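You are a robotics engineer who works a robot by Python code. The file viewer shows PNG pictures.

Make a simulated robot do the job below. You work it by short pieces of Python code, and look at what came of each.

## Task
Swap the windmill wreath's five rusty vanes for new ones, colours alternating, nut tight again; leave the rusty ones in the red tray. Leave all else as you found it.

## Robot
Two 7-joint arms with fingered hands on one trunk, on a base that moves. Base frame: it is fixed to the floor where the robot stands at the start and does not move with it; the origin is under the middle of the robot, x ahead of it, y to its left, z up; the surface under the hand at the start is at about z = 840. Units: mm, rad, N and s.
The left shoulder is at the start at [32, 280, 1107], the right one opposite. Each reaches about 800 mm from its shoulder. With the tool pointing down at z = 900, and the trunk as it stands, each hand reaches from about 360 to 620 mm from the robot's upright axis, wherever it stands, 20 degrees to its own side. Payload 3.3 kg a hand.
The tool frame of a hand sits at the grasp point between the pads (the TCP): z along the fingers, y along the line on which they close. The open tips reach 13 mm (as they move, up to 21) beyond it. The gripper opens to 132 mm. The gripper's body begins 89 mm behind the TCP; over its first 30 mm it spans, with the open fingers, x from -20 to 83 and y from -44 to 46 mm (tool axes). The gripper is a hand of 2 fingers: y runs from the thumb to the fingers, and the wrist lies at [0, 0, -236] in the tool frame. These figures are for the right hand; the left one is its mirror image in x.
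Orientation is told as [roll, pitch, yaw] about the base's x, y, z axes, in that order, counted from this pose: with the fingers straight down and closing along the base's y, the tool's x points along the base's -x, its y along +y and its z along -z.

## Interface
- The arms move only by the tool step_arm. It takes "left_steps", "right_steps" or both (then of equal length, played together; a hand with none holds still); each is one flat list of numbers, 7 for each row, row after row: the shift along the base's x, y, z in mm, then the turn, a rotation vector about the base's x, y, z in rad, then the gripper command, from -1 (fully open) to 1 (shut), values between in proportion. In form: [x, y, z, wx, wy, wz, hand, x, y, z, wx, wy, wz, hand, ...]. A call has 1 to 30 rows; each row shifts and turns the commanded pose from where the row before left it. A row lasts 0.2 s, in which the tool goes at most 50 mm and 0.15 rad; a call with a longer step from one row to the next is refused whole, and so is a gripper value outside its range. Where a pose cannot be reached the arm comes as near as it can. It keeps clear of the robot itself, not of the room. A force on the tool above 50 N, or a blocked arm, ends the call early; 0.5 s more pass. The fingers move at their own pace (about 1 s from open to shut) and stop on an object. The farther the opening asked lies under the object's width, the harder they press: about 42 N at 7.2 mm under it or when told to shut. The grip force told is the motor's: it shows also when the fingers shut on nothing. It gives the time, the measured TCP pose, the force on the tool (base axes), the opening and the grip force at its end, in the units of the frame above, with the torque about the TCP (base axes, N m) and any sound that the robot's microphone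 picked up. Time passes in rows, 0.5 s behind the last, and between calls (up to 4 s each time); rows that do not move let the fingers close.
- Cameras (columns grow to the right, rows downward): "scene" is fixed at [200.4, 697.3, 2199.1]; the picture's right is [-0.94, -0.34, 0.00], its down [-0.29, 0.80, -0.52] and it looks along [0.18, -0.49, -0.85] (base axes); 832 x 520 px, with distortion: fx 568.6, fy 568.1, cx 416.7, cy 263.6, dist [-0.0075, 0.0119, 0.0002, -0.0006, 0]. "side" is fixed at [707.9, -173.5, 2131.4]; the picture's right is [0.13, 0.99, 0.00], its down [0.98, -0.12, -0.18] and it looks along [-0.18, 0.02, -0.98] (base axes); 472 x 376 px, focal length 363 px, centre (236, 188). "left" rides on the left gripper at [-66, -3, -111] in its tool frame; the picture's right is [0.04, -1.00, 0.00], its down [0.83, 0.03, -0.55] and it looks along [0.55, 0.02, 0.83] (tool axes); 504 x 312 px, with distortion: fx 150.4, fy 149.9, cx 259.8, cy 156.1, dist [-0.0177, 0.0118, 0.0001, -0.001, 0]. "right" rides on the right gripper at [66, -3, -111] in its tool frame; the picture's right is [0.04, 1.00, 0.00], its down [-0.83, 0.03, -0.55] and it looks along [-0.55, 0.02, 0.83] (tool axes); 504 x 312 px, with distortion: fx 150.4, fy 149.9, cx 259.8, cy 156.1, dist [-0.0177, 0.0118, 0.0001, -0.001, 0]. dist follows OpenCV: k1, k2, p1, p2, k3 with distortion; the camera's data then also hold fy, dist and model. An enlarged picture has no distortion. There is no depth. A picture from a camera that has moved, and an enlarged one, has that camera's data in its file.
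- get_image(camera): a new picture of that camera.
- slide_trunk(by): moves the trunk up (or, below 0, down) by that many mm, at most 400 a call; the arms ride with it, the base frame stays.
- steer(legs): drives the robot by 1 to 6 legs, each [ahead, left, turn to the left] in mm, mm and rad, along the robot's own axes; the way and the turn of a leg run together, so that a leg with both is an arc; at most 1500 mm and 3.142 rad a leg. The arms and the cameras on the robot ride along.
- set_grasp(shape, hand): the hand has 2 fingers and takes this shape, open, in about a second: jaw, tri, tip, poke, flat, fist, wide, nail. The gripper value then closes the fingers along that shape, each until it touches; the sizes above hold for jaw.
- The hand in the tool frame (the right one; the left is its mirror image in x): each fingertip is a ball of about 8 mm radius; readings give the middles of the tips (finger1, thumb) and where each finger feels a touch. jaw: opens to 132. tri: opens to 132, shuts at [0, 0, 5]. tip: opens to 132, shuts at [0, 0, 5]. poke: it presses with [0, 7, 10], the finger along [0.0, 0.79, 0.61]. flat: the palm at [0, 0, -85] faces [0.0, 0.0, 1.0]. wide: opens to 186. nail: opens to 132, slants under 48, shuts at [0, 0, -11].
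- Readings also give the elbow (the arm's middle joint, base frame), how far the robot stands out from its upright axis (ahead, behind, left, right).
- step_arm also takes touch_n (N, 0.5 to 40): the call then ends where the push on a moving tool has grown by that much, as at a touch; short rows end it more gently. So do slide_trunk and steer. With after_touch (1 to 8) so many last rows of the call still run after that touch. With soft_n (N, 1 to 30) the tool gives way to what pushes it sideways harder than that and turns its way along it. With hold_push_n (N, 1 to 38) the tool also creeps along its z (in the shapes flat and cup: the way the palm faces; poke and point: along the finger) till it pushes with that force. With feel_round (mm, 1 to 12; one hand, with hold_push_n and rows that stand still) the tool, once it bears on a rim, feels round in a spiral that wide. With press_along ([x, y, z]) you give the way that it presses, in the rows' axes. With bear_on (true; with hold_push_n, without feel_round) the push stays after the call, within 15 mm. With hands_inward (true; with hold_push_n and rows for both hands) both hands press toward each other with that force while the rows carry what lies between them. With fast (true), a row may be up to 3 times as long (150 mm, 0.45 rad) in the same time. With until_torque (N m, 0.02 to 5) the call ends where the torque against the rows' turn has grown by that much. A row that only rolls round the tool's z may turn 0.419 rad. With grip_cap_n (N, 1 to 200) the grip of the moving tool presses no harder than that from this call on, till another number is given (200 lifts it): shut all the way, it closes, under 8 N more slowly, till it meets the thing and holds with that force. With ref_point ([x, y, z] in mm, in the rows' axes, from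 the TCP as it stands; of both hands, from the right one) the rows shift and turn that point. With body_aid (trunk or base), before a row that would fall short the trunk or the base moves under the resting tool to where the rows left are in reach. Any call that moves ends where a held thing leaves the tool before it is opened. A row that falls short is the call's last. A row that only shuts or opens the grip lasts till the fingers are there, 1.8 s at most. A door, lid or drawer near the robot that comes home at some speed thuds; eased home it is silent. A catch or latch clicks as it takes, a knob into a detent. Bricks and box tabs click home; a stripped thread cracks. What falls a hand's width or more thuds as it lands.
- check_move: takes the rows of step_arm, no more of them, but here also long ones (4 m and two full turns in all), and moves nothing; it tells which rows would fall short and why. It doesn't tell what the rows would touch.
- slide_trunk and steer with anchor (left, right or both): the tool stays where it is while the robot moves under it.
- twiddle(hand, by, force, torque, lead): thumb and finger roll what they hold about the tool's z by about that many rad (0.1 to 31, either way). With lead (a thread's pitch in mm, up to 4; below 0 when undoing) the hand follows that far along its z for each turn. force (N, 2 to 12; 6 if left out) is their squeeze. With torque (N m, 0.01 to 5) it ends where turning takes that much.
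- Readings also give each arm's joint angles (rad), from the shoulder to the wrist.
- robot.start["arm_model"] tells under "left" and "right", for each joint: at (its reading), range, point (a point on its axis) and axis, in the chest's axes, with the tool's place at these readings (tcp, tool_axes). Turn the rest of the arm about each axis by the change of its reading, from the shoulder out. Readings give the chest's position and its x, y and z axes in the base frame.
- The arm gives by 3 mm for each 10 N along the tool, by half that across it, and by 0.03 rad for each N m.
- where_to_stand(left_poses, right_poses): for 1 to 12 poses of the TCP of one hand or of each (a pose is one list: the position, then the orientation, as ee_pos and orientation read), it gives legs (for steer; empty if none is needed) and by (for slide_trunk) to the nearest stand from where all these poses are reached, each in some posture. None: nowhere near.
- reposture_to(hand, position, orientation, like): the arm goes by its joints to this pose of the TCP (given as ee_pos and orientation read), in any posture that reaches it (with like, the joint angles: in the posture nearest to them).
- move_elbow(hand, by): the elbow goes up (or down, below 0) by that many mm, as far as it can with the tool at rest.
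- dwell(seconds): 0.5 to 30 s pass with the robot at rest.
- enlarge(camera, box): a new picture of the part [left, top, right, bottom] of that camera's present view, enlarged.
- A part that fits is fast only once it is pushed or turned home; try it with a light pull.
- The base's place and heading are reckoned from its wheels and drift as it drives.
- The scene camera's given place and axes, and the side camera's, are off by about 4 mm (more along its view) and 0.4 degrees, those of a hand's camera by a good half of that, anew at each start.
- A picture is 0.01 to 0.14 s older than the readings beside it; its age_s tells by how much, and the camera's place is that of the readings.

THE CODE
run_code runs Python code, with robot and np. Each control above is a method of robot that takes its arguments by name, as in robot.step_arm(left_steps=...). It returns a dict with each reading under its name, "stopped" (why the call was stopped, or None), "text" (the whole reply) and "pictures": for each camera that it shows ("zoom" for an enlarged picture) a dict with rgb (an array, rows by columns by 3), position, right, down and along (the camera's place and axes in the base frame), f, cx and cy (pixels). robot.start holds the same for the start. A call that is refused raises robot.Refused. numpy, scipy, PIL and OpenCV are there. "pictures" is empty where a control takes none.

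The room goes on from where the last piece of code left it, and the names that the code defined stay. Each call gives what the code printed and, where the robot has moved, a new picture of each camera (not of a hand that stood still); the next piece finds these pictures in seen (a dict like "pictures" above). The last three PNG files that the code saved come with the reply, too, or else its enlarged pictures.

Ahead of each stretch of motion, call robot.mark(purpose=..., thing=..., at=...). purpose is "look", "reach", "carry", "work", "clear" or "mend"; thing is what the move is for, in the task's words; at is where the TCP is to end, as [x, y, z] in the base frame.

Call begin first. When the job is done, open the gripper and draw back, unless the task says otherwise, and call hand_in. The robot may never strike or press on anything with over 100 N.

Request:
begin()

```text
The code runs in /workdir/runs/start0.
clock: 0.0
left_ee_pos: [282.3, -26.9, 1130.3]
left_orientation: [0.002, 0.002, 0.0]
left_wrist_force: [0.3, -0.2, -0.2]
left_torque: [-0.01, -0.01, 0.01]
left_width: 131.8
left_grip_force: 0.1
left_shape: jaw
left_fingertips: [[0.0, 73.7, 5.9], [0.1, -75.4, 5.0]]
left_joint angles: [2.96, -0.267, -2.161, 1.33, -0.447, 1.445, -1.011]
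left_elbow: [112.8, 179.8, 1372.0]
right_ee_pos: [319.6, -435.3, 1024.6]
right_orientation: [0.0, 0.0, 0.001]
right_wrist_force: [0.0, -0.3, -0.1]
right_torque: [-0.02, -0.01, -0.03]
right_width: 132.1
right_grip_force: 0.0
right_shape: jaw
right_fingertips: [[-0.2, 74.2, 5.1], [0.2, -73.3, 5.1]]
right_joint angles: [-0.113, 2.449, 0.319, 1.878, -1.281, 0.822, 0.661]
right_elbow: [96.4, -461.7, 1329.2]
trunk travel left (down, up): [-389.0, 372.0]
robot x, y, heading: [0.3, 4.4, 0.0]
stands out: [374.0, 280.0, 342.0, 537.0]
chest position: [15.0, -1.8, 1108.4]
chest axes: [[0.9982, 0.0001, -0.0593], [0.0, 1.0, 0.0021], [0.0593, -0.0021, 0.9982]]
at 0 s; pictures: scene, right, left, side
```

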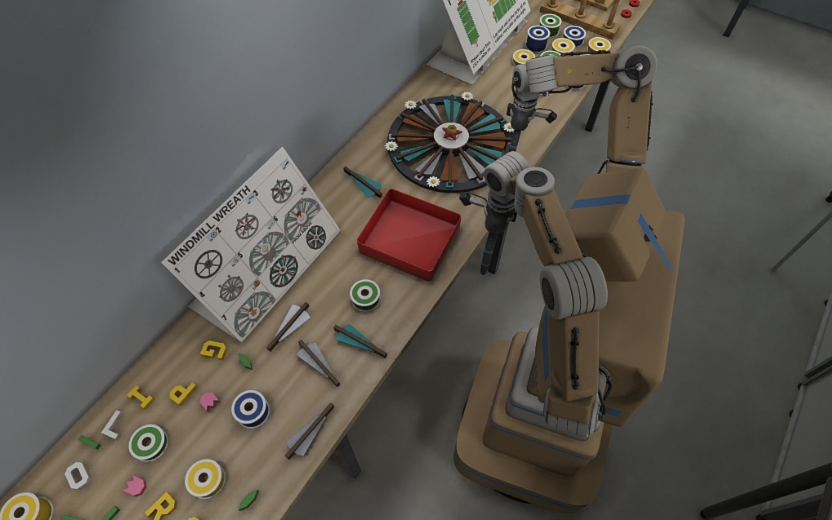

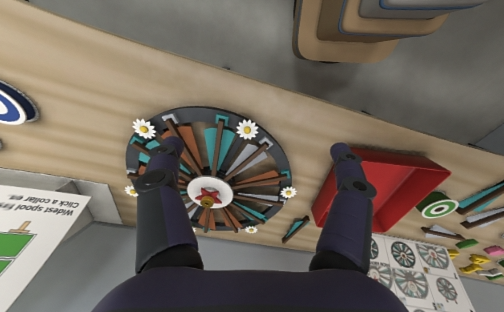

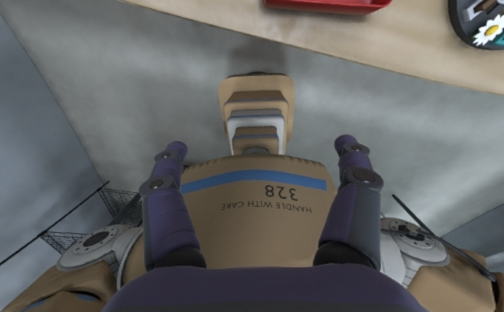

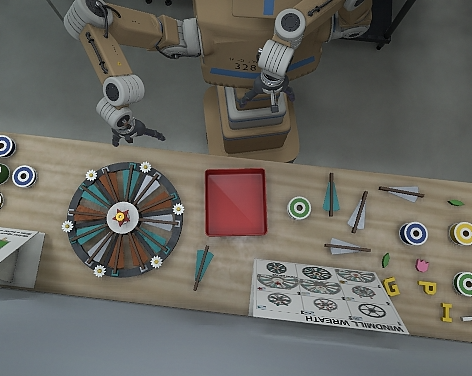

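```python
from PIL import Image
import os
print(os.getcwd())
print(robot.start.keys())
def save(p,name,scale=1):
    im=Image.fromarray(np.asarray(p['rgb']).astype(np.uint8))
    if scale!=1: im=im.resize((int(im.width*scale),int(im.height*scale)),Image.LANCZOS)
    im.save(name)
r1=robot.enlarge(camera='scene',box=[155,140,345,345]); z1=r1['pictures']['zoom']; save(z1,'sheet.png'); print(z1['rgb'].shape,{k:v for k,v in z1.items() if k!='rgb'})
r2=robot.enlarge(camera='scene',box=[378,82,528,202]); z2=r2['pictures']['zoom']; save(z2,'wr_scene.png')
r3=robot.enlarge(camera='side',box=[55,150,195,290]); z3=r3['pictures']['zoom']; save(z3,'wr_side.png');print(z3['rgb'].shape)
```

```text
/workdir/runs/start0
dict_keys(['stopped', 'text', 'clock', 'left_ee_pos', 'left_orientation', 'left_wrist_force', 'left_torque', 'left_width', 'left_grip_force', 'left_shape', 'left_fingertips', 'left_joint angles', 'left_elbow', 'right_ee_pos', 'right_orientation', 'right_wrist_force', 'right_torque', 'right_width', 'right_grip_force', 'right_shape', 'right_fingertips', 'right_joint angles', 'right_elbow', 'trunk travel left (down, up)', 'robot x, y, heading', 'stands out', 'chest position', 'chest axes', 'pictures', 'arm_model'])
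(518, 832, 3) {'position': array([ 200.4,  697.3, 2199.1]), 'right': array([-0.9407, -0.3394,  0.    ]), 'down': array([-0.29  ,  0.8037, -0.5196]), 'along': array([ 0.1763, -0.4888, -0.8544]), 'f': 1435.7, 'cx': 836.9, 'cy': 312.5, 'age_s': 0.025}
(376, 472, 3)
at 0 s; pictures: sheet.png, wr_scene.png, wr_side.png
```

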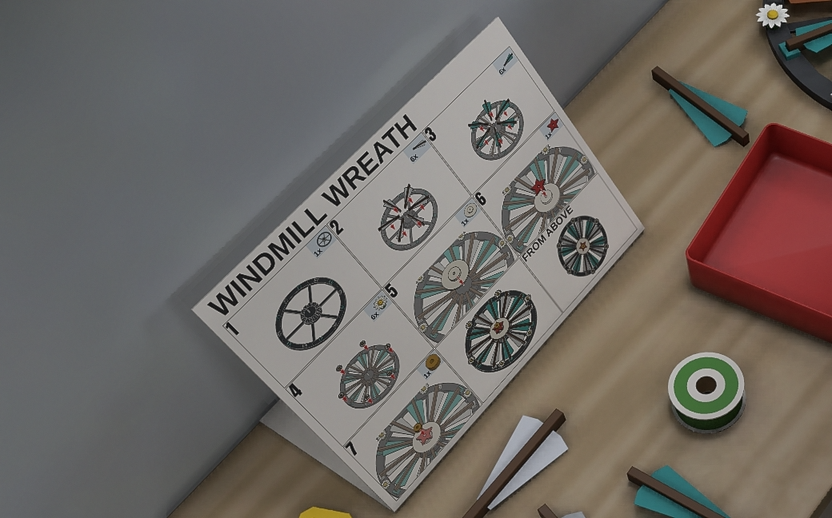

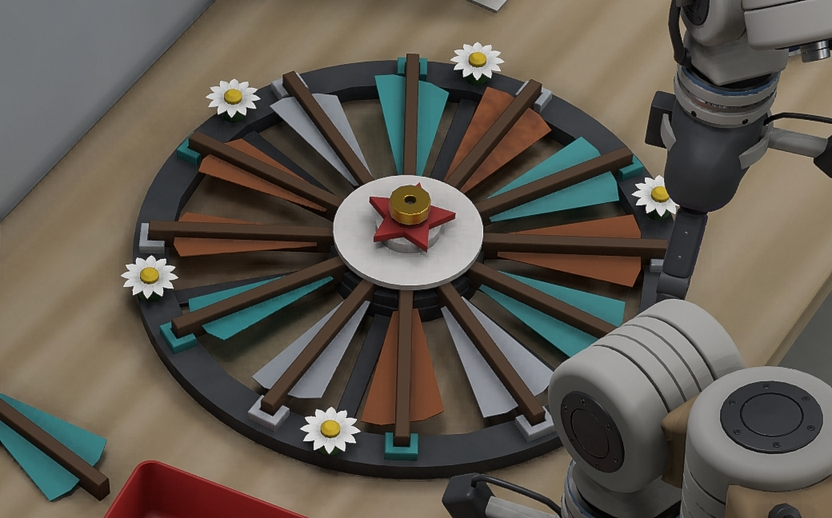

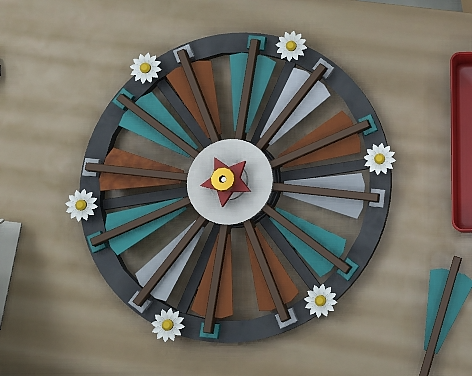

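```python
import cv2
def zoom(cam,box,name=None,scale=1):
    z=robot.enlarge(camera=cam,box=[int(round(b)) for b in box])['pictures']['zoom']
    if name: save(z,name,scale)
    return z
za=zoom('scene',[180,160,320,247],'a.png',1.5)
zb=zoom('scene',[200,215,340,302],'b.png',1.5)
zc=zoom('scene',[180,260,320,347],'c.png',1.5)
```

```text
at 0 s; pictures: a.png, b.png, c.png
```

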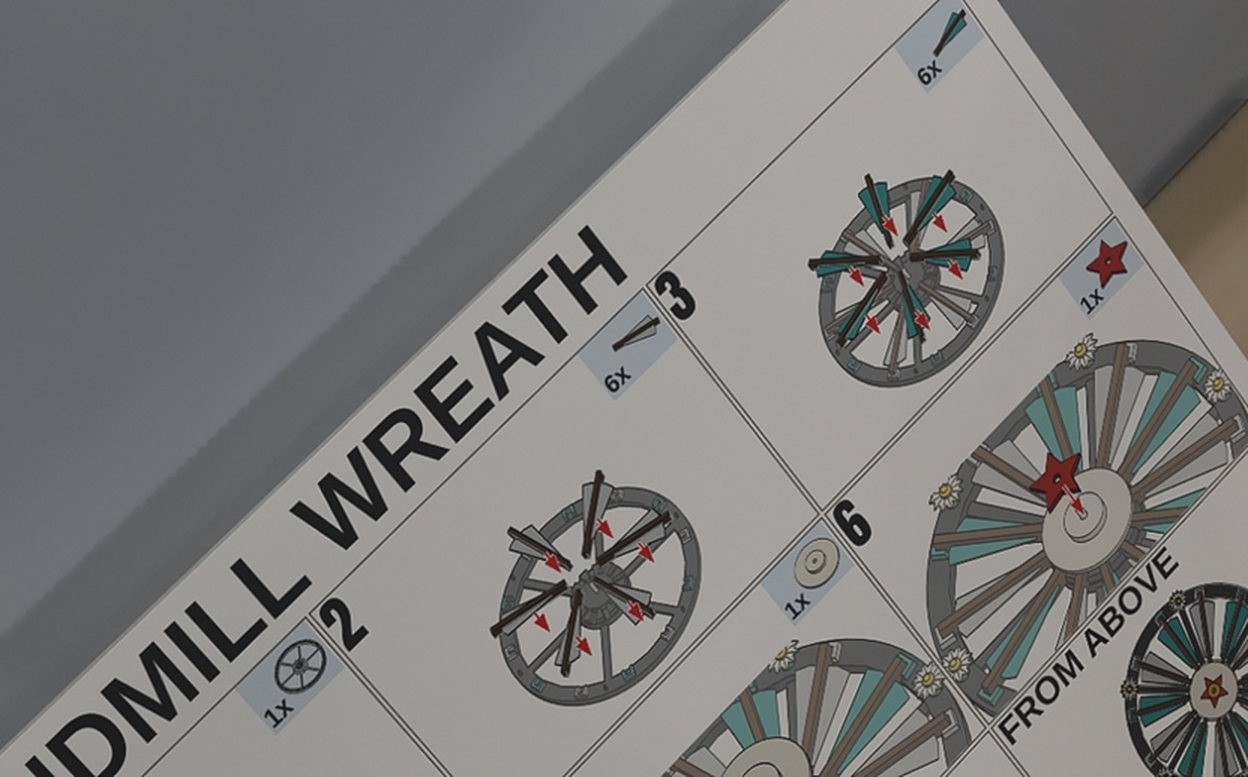

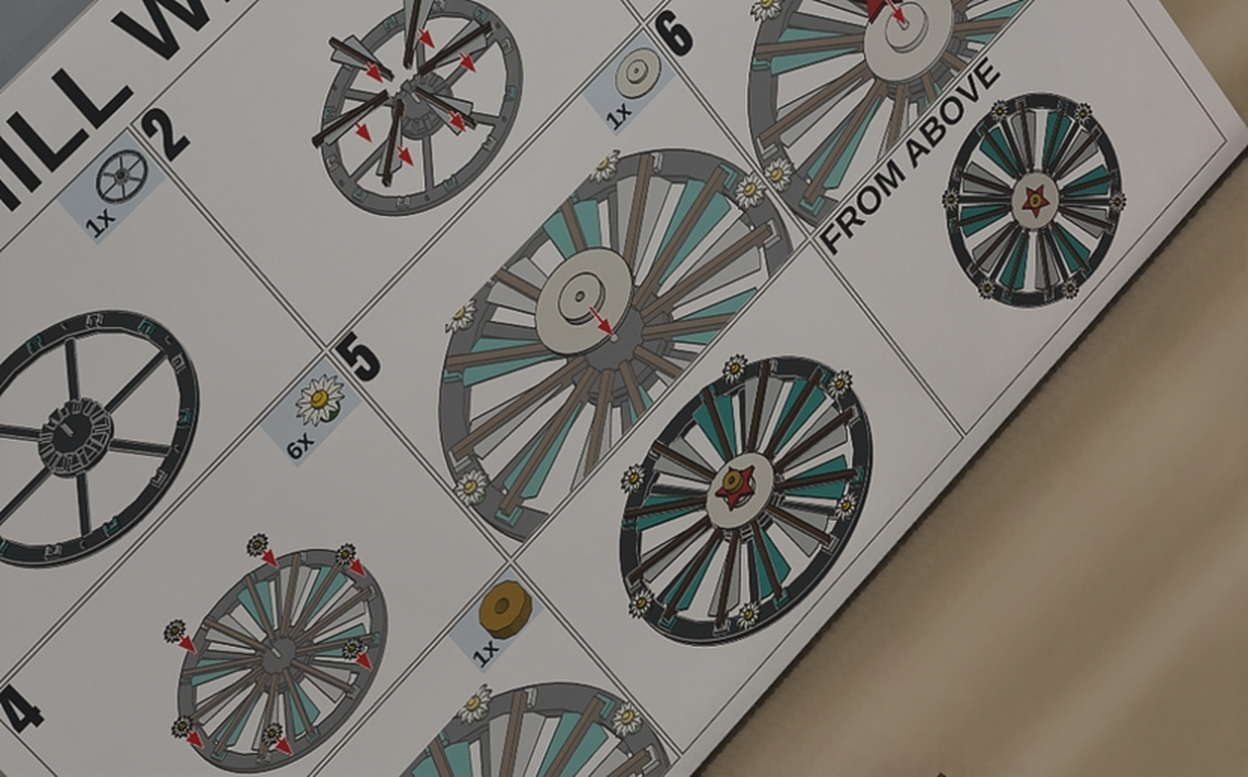

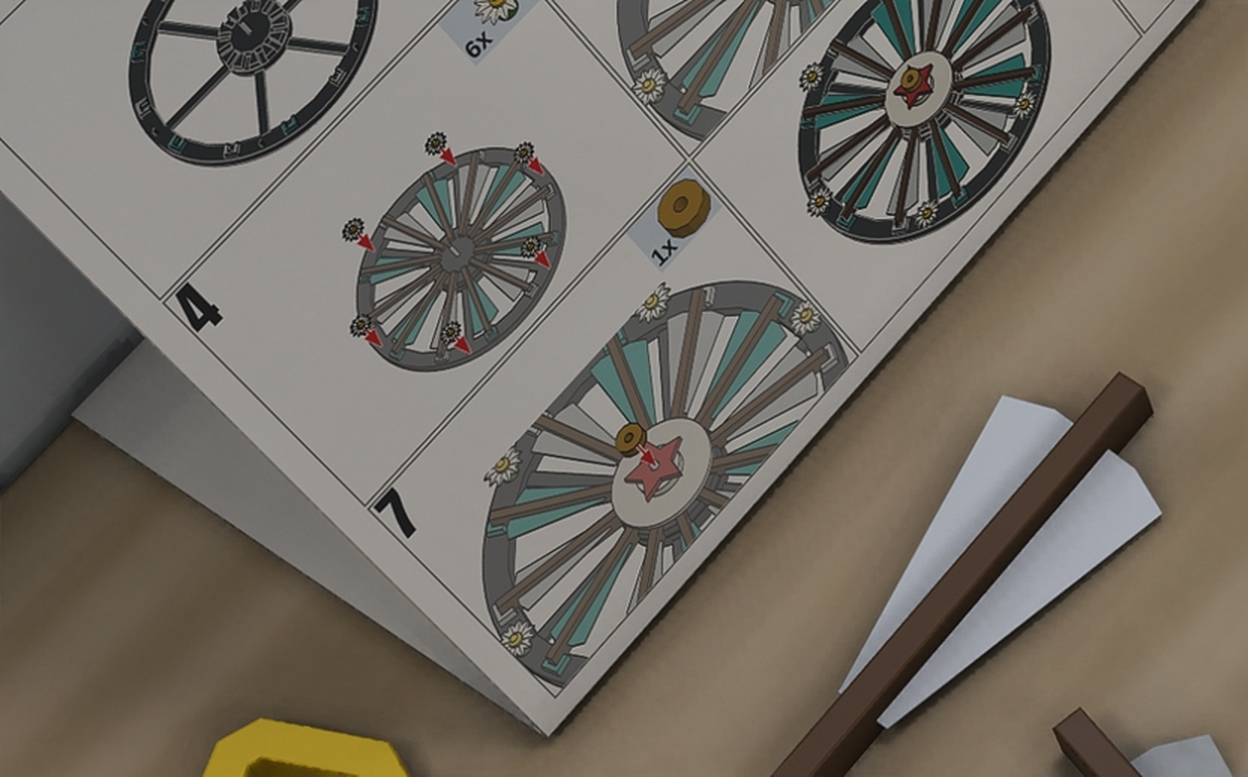

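```python
za=zoom('side',[245,245,415,345],'a.png',2.5)
zb=zoom('scene',[412,108,492,158],'b.png',1.5)
zc=zoom('side',[310,160,440,270],'c.png',2.5)
```

```text
at 0 s; pictures: a.png, b.png, c.png
```

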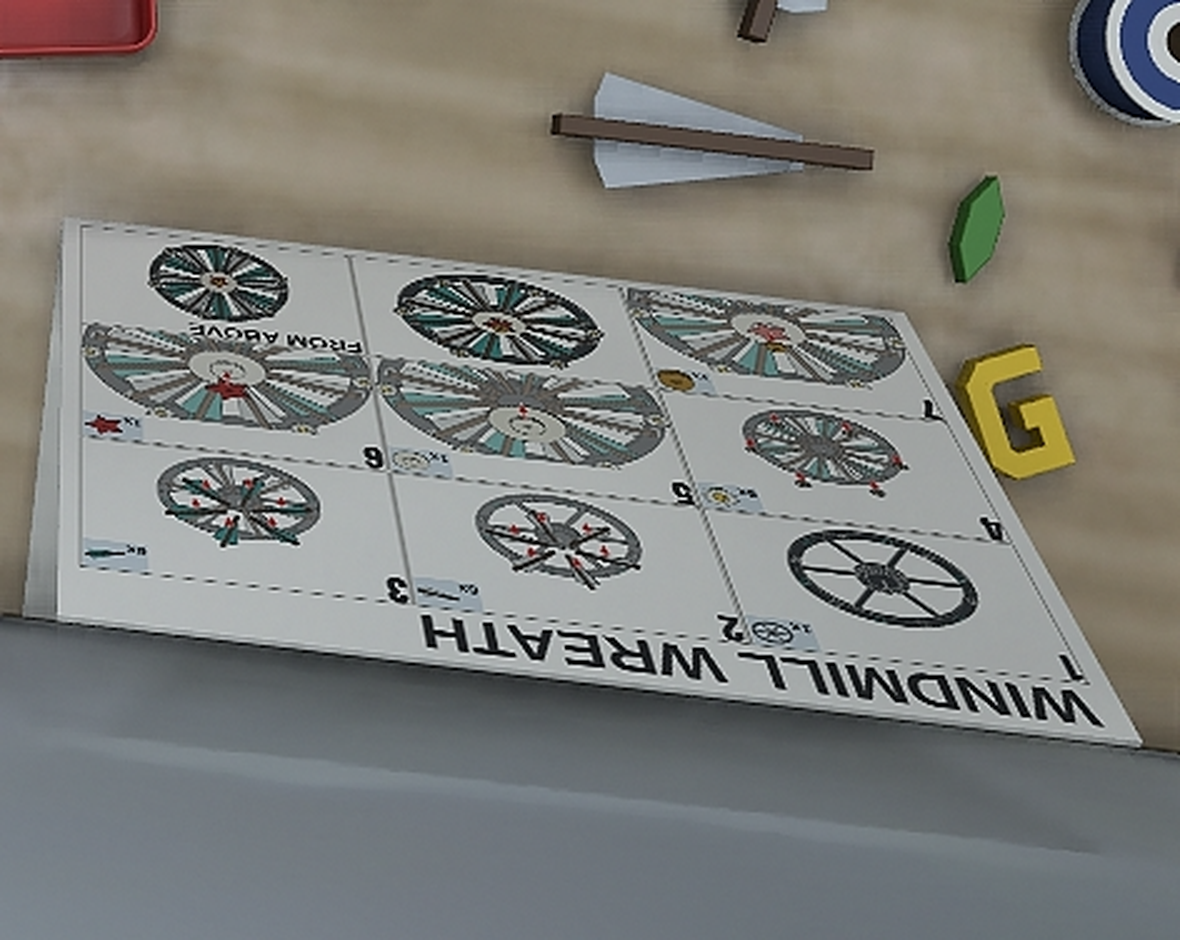

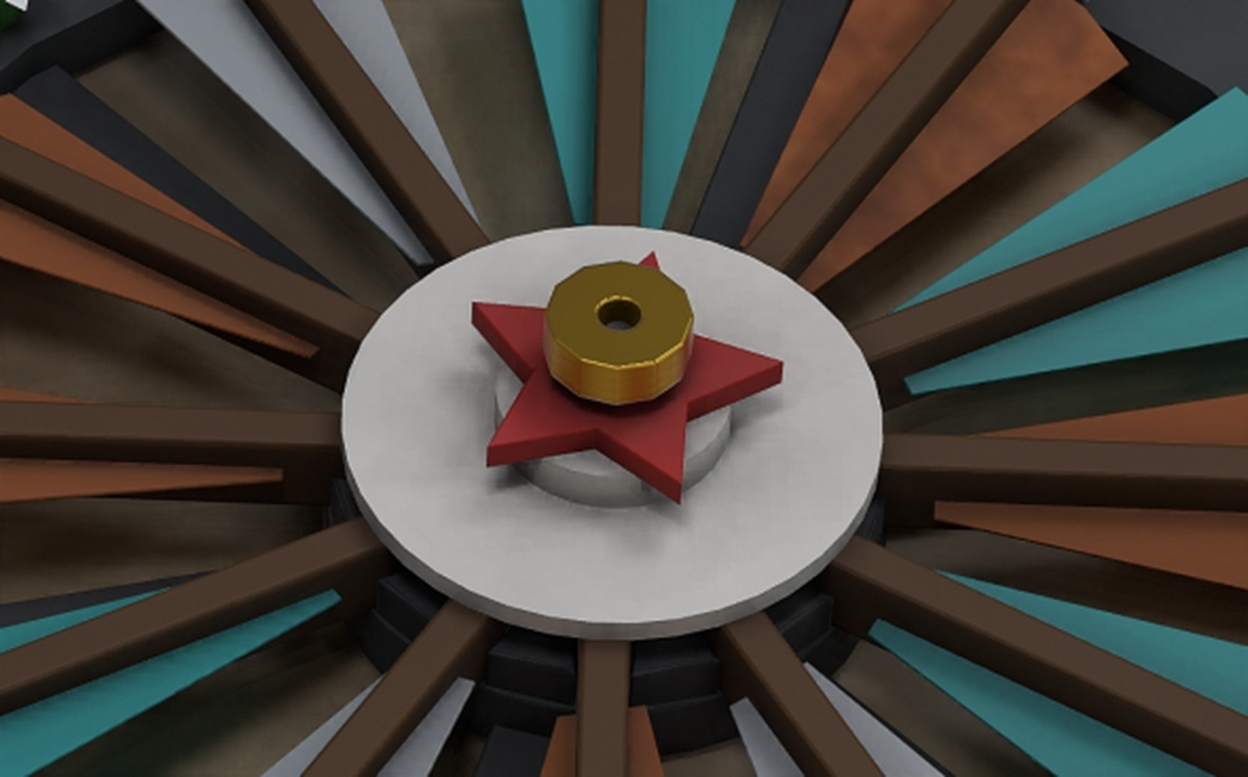

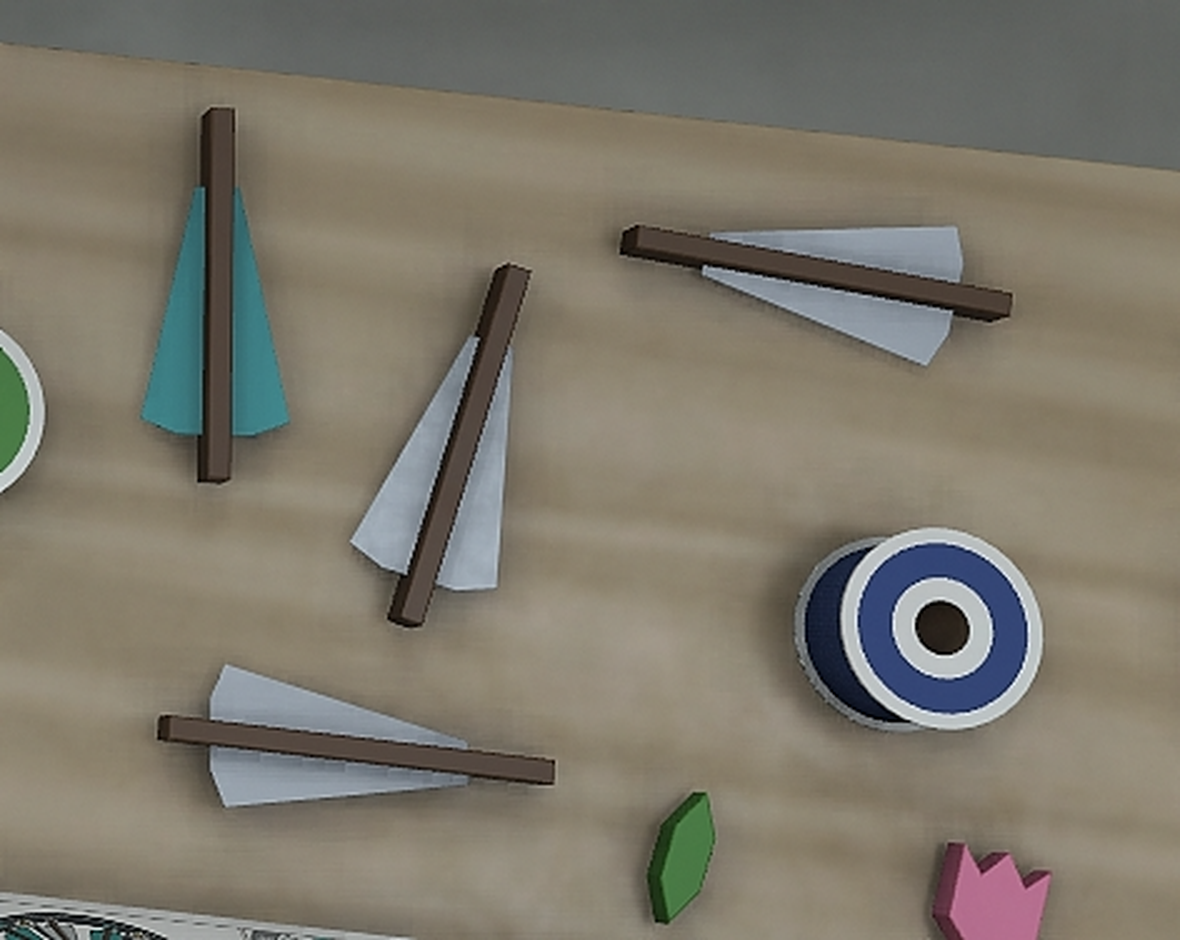

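```python
Z={}
Z['side_hub']=zoom('side',[82,186,162,250],'a.png',2.5)
Z['side_wr']=zoom('side',[45,155,205,283],'b.png',3)
Z['scene_wr']=zoom('scene',[372,92,532,196],'c.png',1.8)
for k,z in Z.items(): print(k,z['rgb'].shape,z['f'],z['cx'],z['cy'])
```

```text
side_hub (376, 472, 3) 2135.2 905.8 11.8
side_wr (376, 472, 3) 1067.6 562.1 96.9
scene_wr (518, 832, 3) 2826.4 240.0 854.7
at 0 s; pictures: a.png, b.png, c.png
```

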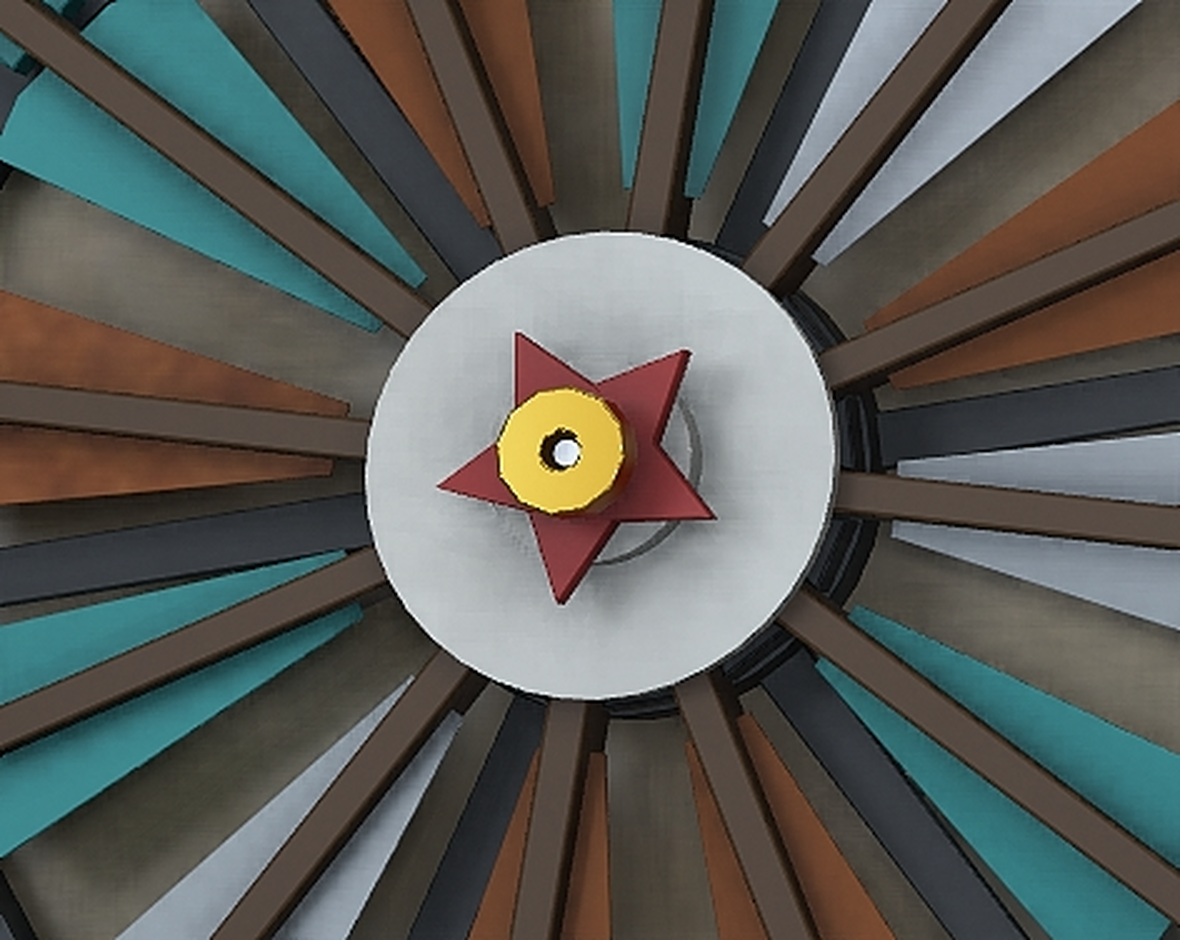

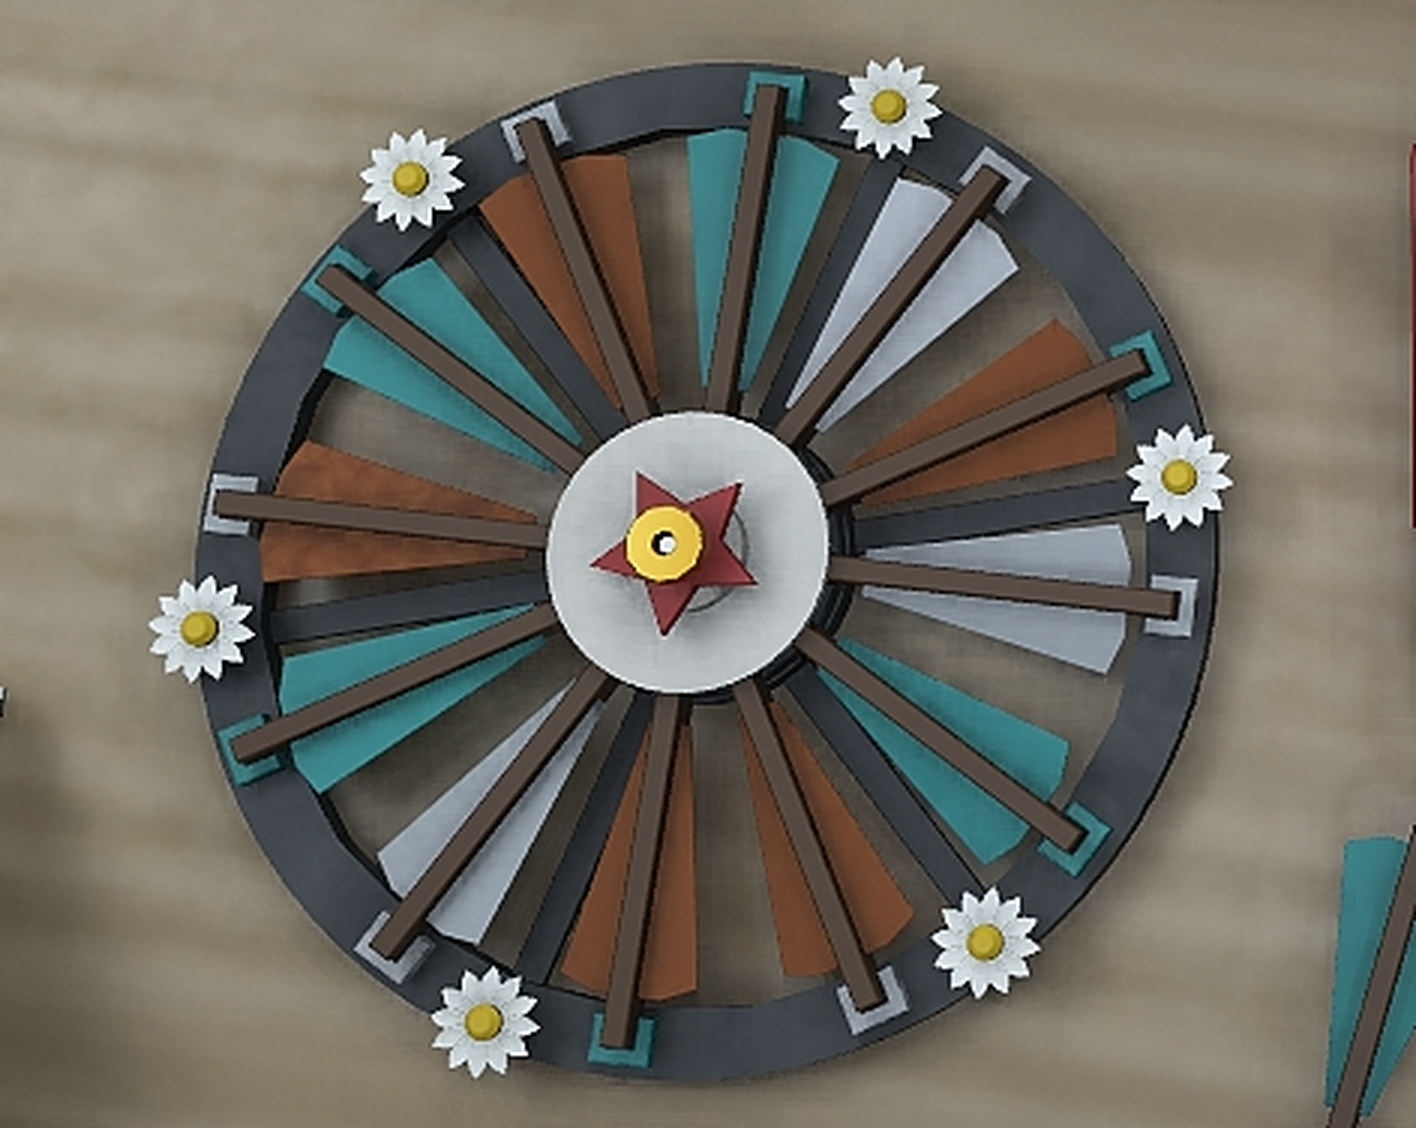

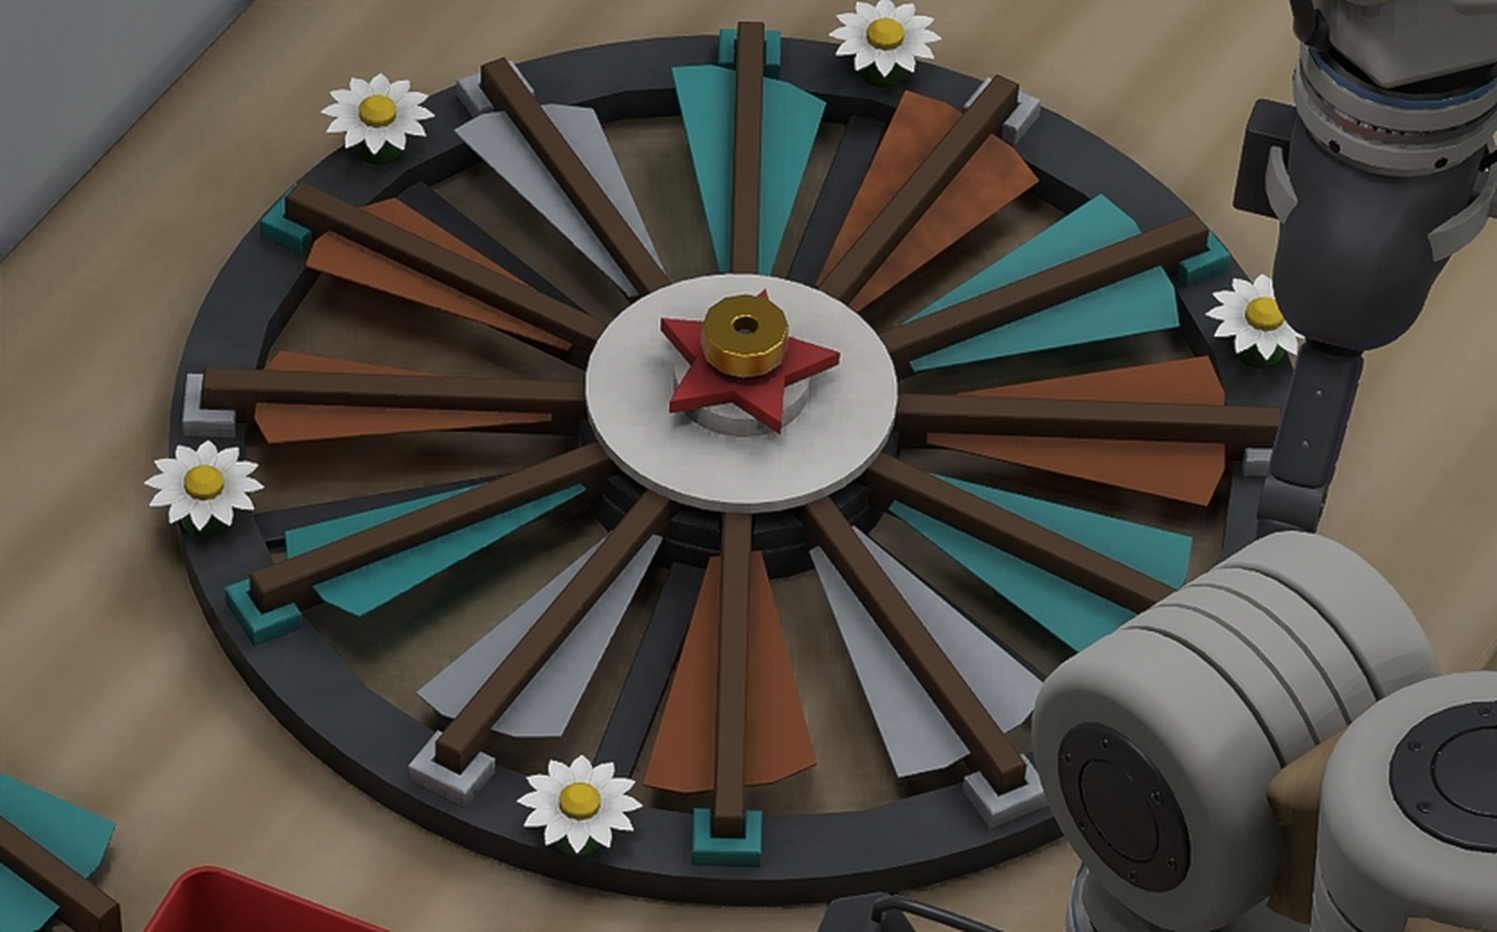

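```python
np.set_printoptions(precision=2,suppress=True,linewidth=160)
def ray(z,u,v,s=1):
    u=u/s;v=v/s
    d=np.array(z['along'])+np.array(z['right'])*(u-z['cx'])/z['f']+np.array(z['down'])*(v-z['cy'])/z.get('fy',z['f'])
    return np.array(z['position'],float),d/np.linalg.norm(d)
def onz(z,u,v,h,s=1):
    o,d=ray(z,u,v,s); return o+d*(h-o[2])/d[2]
def tri(*rays):
    A=np.zeros((3,3));b=np.zeros(3)
    for o,d in rays:
        M=np.eye(3)-np.outer(d,d);A+=M;b+=M@o
    p=np.linalg.solve(A,b)
    return p,[float(np.linalg.norm(np.cross(p-o,d))) for o,d in rays]
def proj(z,p,s=1):
    q=np.asarray(p,float)-np.array(z['position'])
    w=q@np.array(z['along'])
    return np.stack([(q@np.array(z['right']))/w*z['f']+z['cx'],(q@np.array(z['down']))/w*z.get('fy',z['f'])+z['cy']],-1)*s
pairs={'nut':((664,543),(745,323)),
'fl1':((1178,477),(580,799)),'fl2':((985,942),(203,481)),'fl3':((483,1022),(377,109)),'fl4':((198,628),(885,33)),'fl5':((409,179),(1265,313)),
'v_r_teal':((1141,361),(729,817)),'v_s':((1175,602),(449,744)),'v_t':((1078,839),(256,581)),'v_r2':((872,1005),(203,381)),'v_r3':((618,1046),(293,191)),'v_s2':((380,946),(492,63)),'v_t2':((236,748),(751,23)),'v_r4':((215,502),(1008,80)),'v_t3':((324,273),(1201,223)),'v_s3':((991,173),(1013,765)),
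'star1':((754,583),(670,404)),'star2':((738,483),(780,424)),'star3':((637,471),(839,351)),'star4':((590,566),(766,289)),'star5':((664,635),(661,317))}
P={}
for k,(a,b) in pairs.items():
    p,e=tri(ray(Z['side_wr'],*a,3),ray(Z['scene_wr'],*b,1.8));P[k]=p
    print(k,p,np.round(e,1))
c=np.mean([P[k] for k in ['v_s','v_r4','v_t','v_t3','v_r_teal','v_t2','v_s2','v_s3']],0);print(c)
for k in P:
    d=P[k]-c;print(k,round(np.hypot(*d[:2]),1),round(np.degrees(np.arctan2(d[1],d[0])),1))
print(robot.start['arm_model'])
```

```text
nut [ 532.11 -545.63  906.22] [0.8 0.8]
fl1 [ 526.15 -353.08  870.18] [0.4 0.4]
fl2 [ 696.82 -444.73  868.96] [0.8 0.8]
fl3 [ 702.73 -638.72  868.67] [1.2 1.2]
fl4 [ 537.7  -740.19  869.6 ] [1.6 1.6]
fl5 [ 367.4  -647.87  870.81] [1.1 1.1]
v_r_teal [ 477.34 -363.56  868.76] [0. 0.]
v_s [ 575.22 -358.98  872.03] [0.1 0.1]
v_t [ 662.11 -405.1   871.91] [0.4 0.4]
v_r2 [ 714.84 -490.49  867.28] [0.6 0.6]
v_r3 [ 717.66 -588.33  868.46] [0.4 0.4]
v_s2 [ 669.8  -675.51  869.74] [2.1 2.1]
v_t2 [ 586.31 -727.36  870.27] [1.4 1.4]
v_r4 [ 488.06 -732.03  869.  ] [1. 1.]
v_t3 [ 401.18 -684.37  869.67] [0.9 0.9]
v_s3 [ 393.8  -415.73  870.92] [0.1 0.1]
star1 [ 549.47 -517.65  887.76] [0.9 0.9]
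star2 [ 510.03 -520.45  889.23] [1. 1.]
star3 [ 500.67 -558.56  891.24] [1. 1.]
star4 [ 534.76 -580.06  889.18] [0.6 0.6]
star5 [ 565.14 -553.07  890.59] [0.5 0.5]
[ 531.73 -545.33  870.29]
nut 0.5 -38.3
fl1 192.3 91.7
fl2 193.3 31.4
fl3 194.8 -28.6
fl4 195.0 -88.2
fl5 193.7 -148.0
v_r_teal 189.7 106.7
v_s 191.4 76.9
v_t 191.5 47.1
v_r2 191.1 16.7
v_r3 190.8 -13.0
v_s2 189.8 -43.3
v_t2 190.0 -73.3
v_r4 191.7 -103.2
v_t3 190.7 -133.2
v_s3 189.3 136.8
star1 32.9 57.3
star2 33.0 131.1
star3 33.8 -156.9
star4 34.9 -85.0
star5 34.3 -13.0
{'left': {'at': [2.95938, -0.26756, -2.16019, 1.33029, -0.44733, 1.44478, -1.01072], 'range': [[-1.15192, 2.96706], [-0.40143, 2.56563], [-2.56563, 2.56563], [0.03491, 2.51327], [-1.46608, 1.46608], [-2.00713, 2.00713], [-3.00197, 3.00197]], 'point': [[17.1, 216.5, 0.4], [17.1, 282.5, 0.2], [32.2, 259.6, 83.2], [81.6, 183.4, 267.8], [188.7, 14.9, 280.5], [248.6, -22.4, 275.3], [251.9, -22.6, 220.4]], 'axis': [[-0.0001, -1.0, 0.0021], [-0.9839, 0.0005, 0.1786], [-0.1722, 0.2624, -0.9495], [0.8442, 0.536, -0.005], [-0.0464, 0.0638, -0.9969], [0.5301, 0.8474, 0.0296], [-0.0604, 0.0029, 0.9982]], 'slides': [False, False, False, False, False, False, False], 'tcp': [262.9, -23.1, 39.4], 'tool_axes': [[-0.9982, -0.0004, -0.0604], [-0.0002, 1.0, -0.003], [0.0604, -0.0029, -0.9982]]}, 'right': {'at': [-0.11345, 2.448, 0.31887, 1.87745, -1.28072, 0.82153, 0.66131], 'range': [[-1.15192, 2.96706], [-0.40143, 2.56563], [-2.56563, 2.56563], [0.03491, 2.51327], [-1.46608, 1.46608], [-2.00713, 2.00713], [-3.00197, 3.00197]], 'point': [[17.0, -211.8, 1.3], [17.0, -277.9, 1.4], [24.5, -333.6, 68.3], [69.1, -456.8, 227.0], [257.0, -388.3, 220.4], [291.6, -429.4, 174.3], [295.0, -429.5, 119.4]], 'axis': [[-0.0001, -1.0, 0.0021], [-0.9939, 0.0004, 0.1106], [0.085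, -0.6377, 0.7656], [-0.2443, 0.7316, 0.6365], [0.3726, -0.5352, 0.7581], [0.788, 0.6139, 0.0461], [0.061, -0.0034, -0.9981]], 'slides': [False, False, False, False, False, False, False], 'tcp': [306.1, -430.2, -61.6], 'tool_axes': [[-0.9981, 0.0002, -0.061], [0.0004, 1.0, -0.0034], [0.061, -0.0034, -0.9981]]}}
at 0 s; pictures: none, as the robot has not moved
```

```python
Z['sc_rim']=zoom('scene',[400,152,480,202],'a.png',1.8)
Z['sc_tealA']=zoom('scene',[325,157,405,207],'b.png',1.8)
Z['sc_new']=zoom('scene',[250,295,410,395],'c.png',1.8)
```

```text
at 0 s; pictures: a.png, b.png, c.png
```

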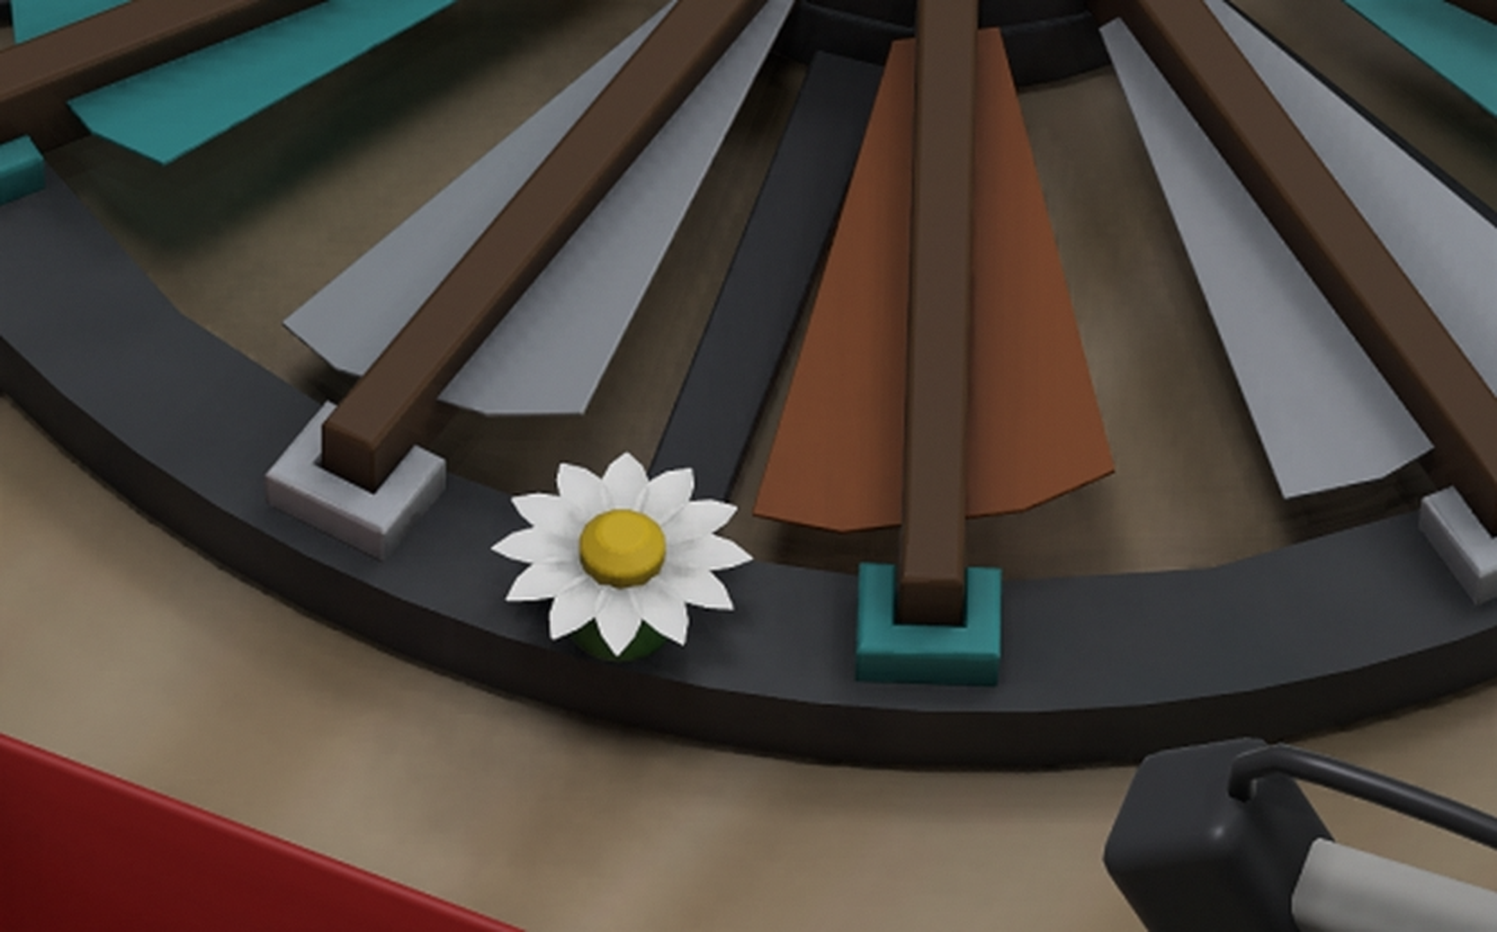

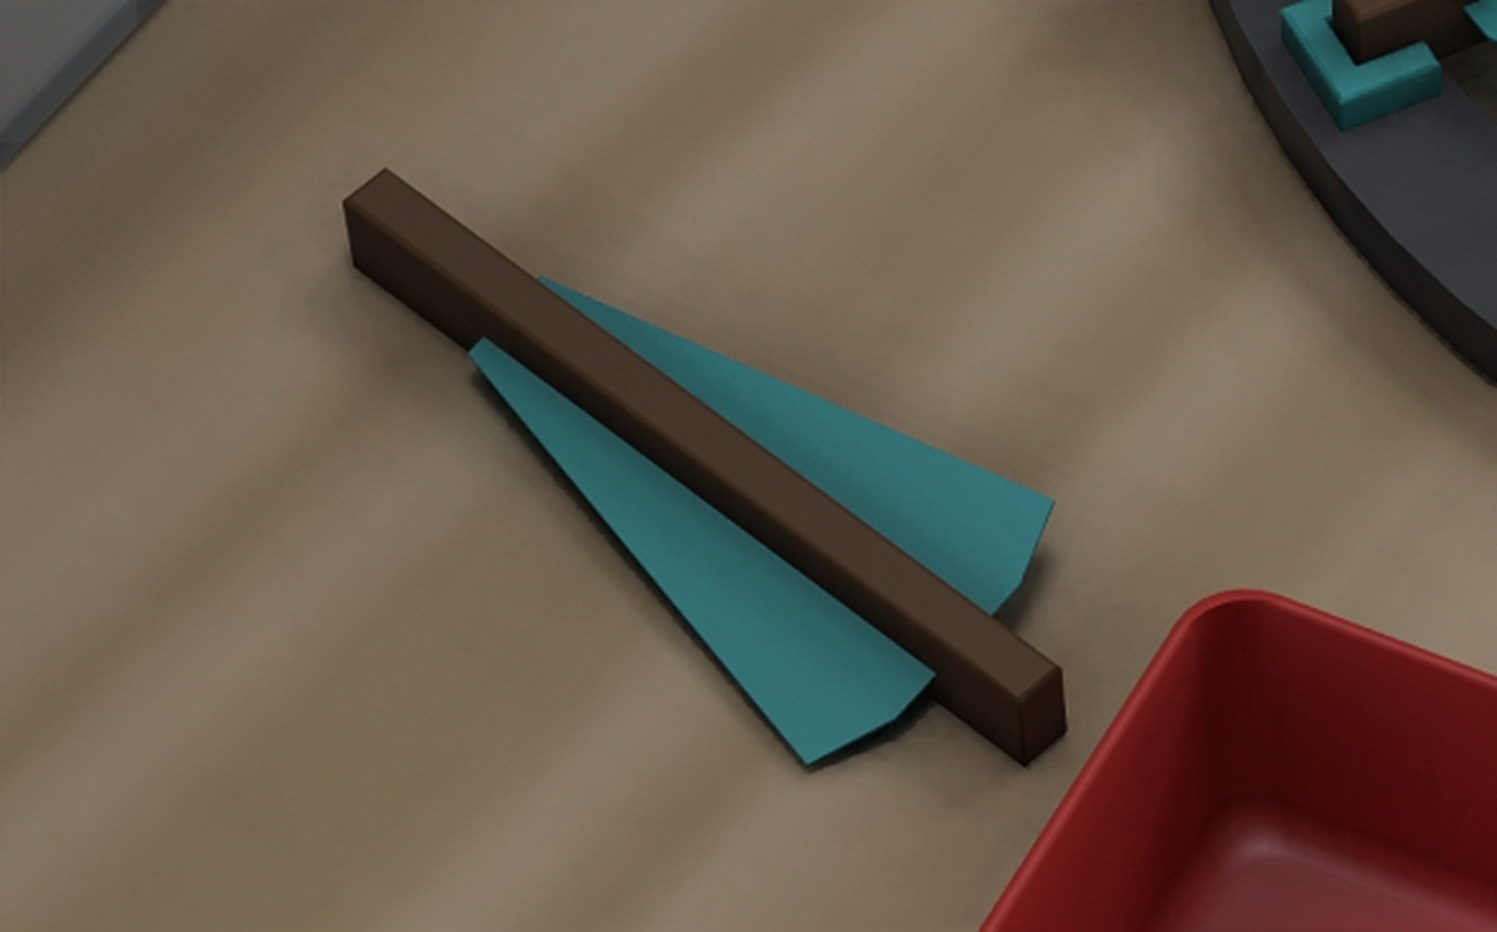

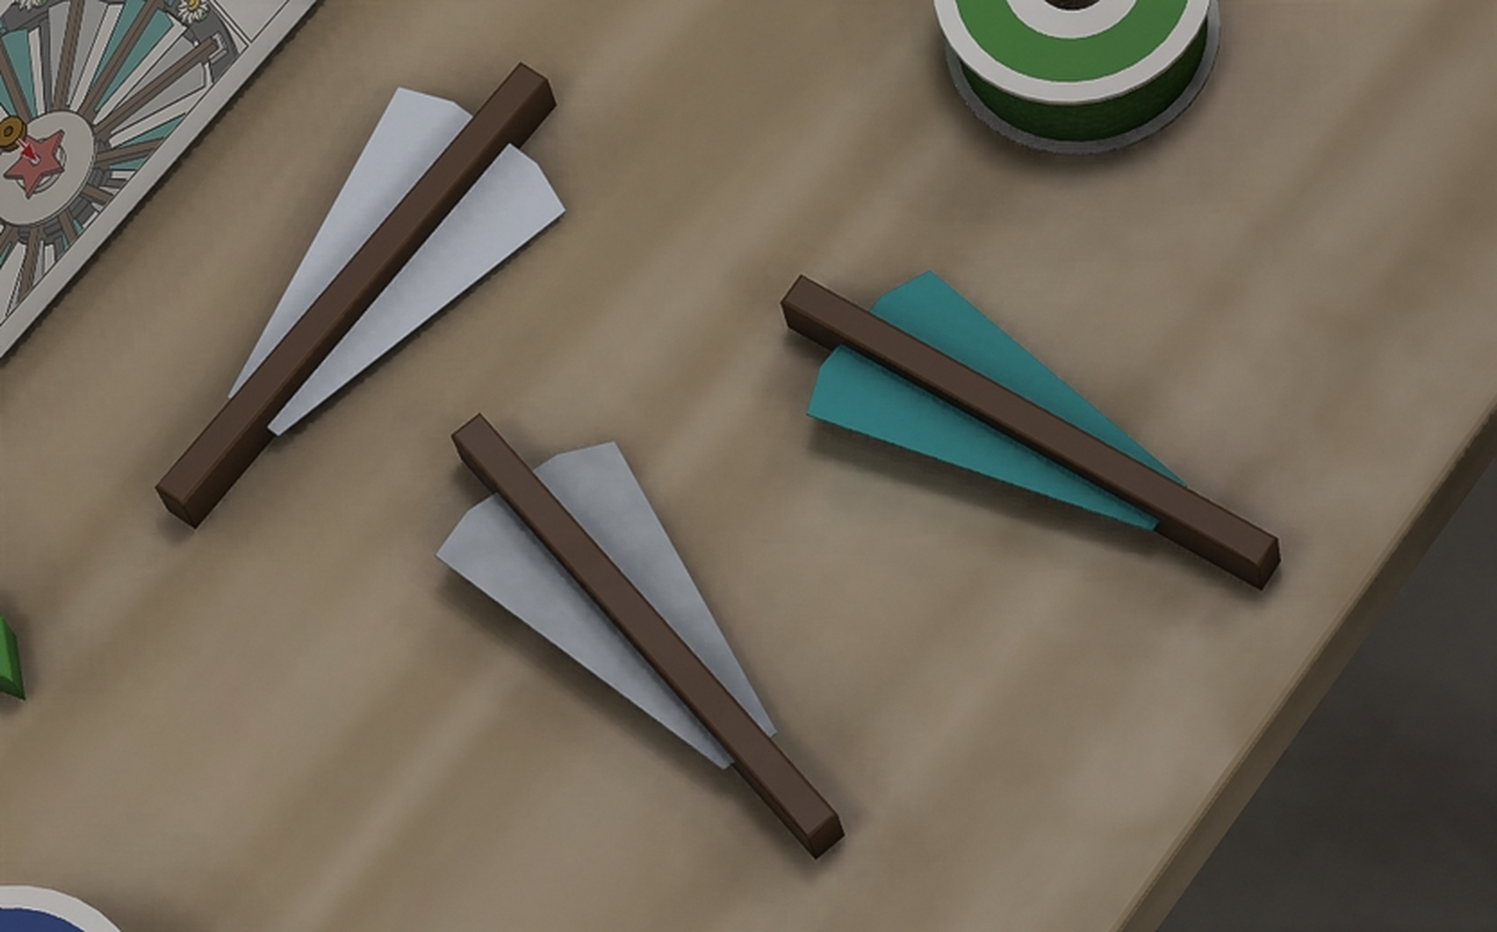

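```python
Z['sd_tealA']=zoom('side',[165,235,245,299],'a.png',3)
Z['sd_new']=zoom('side',[312,165,432,261],'b.png',3)
Z['sc_new2']=zoom('scene',[260,385,380,465],'c.png',1.8)
```

```text
at 0 s; pictures: a.png, b.png, c.png
```

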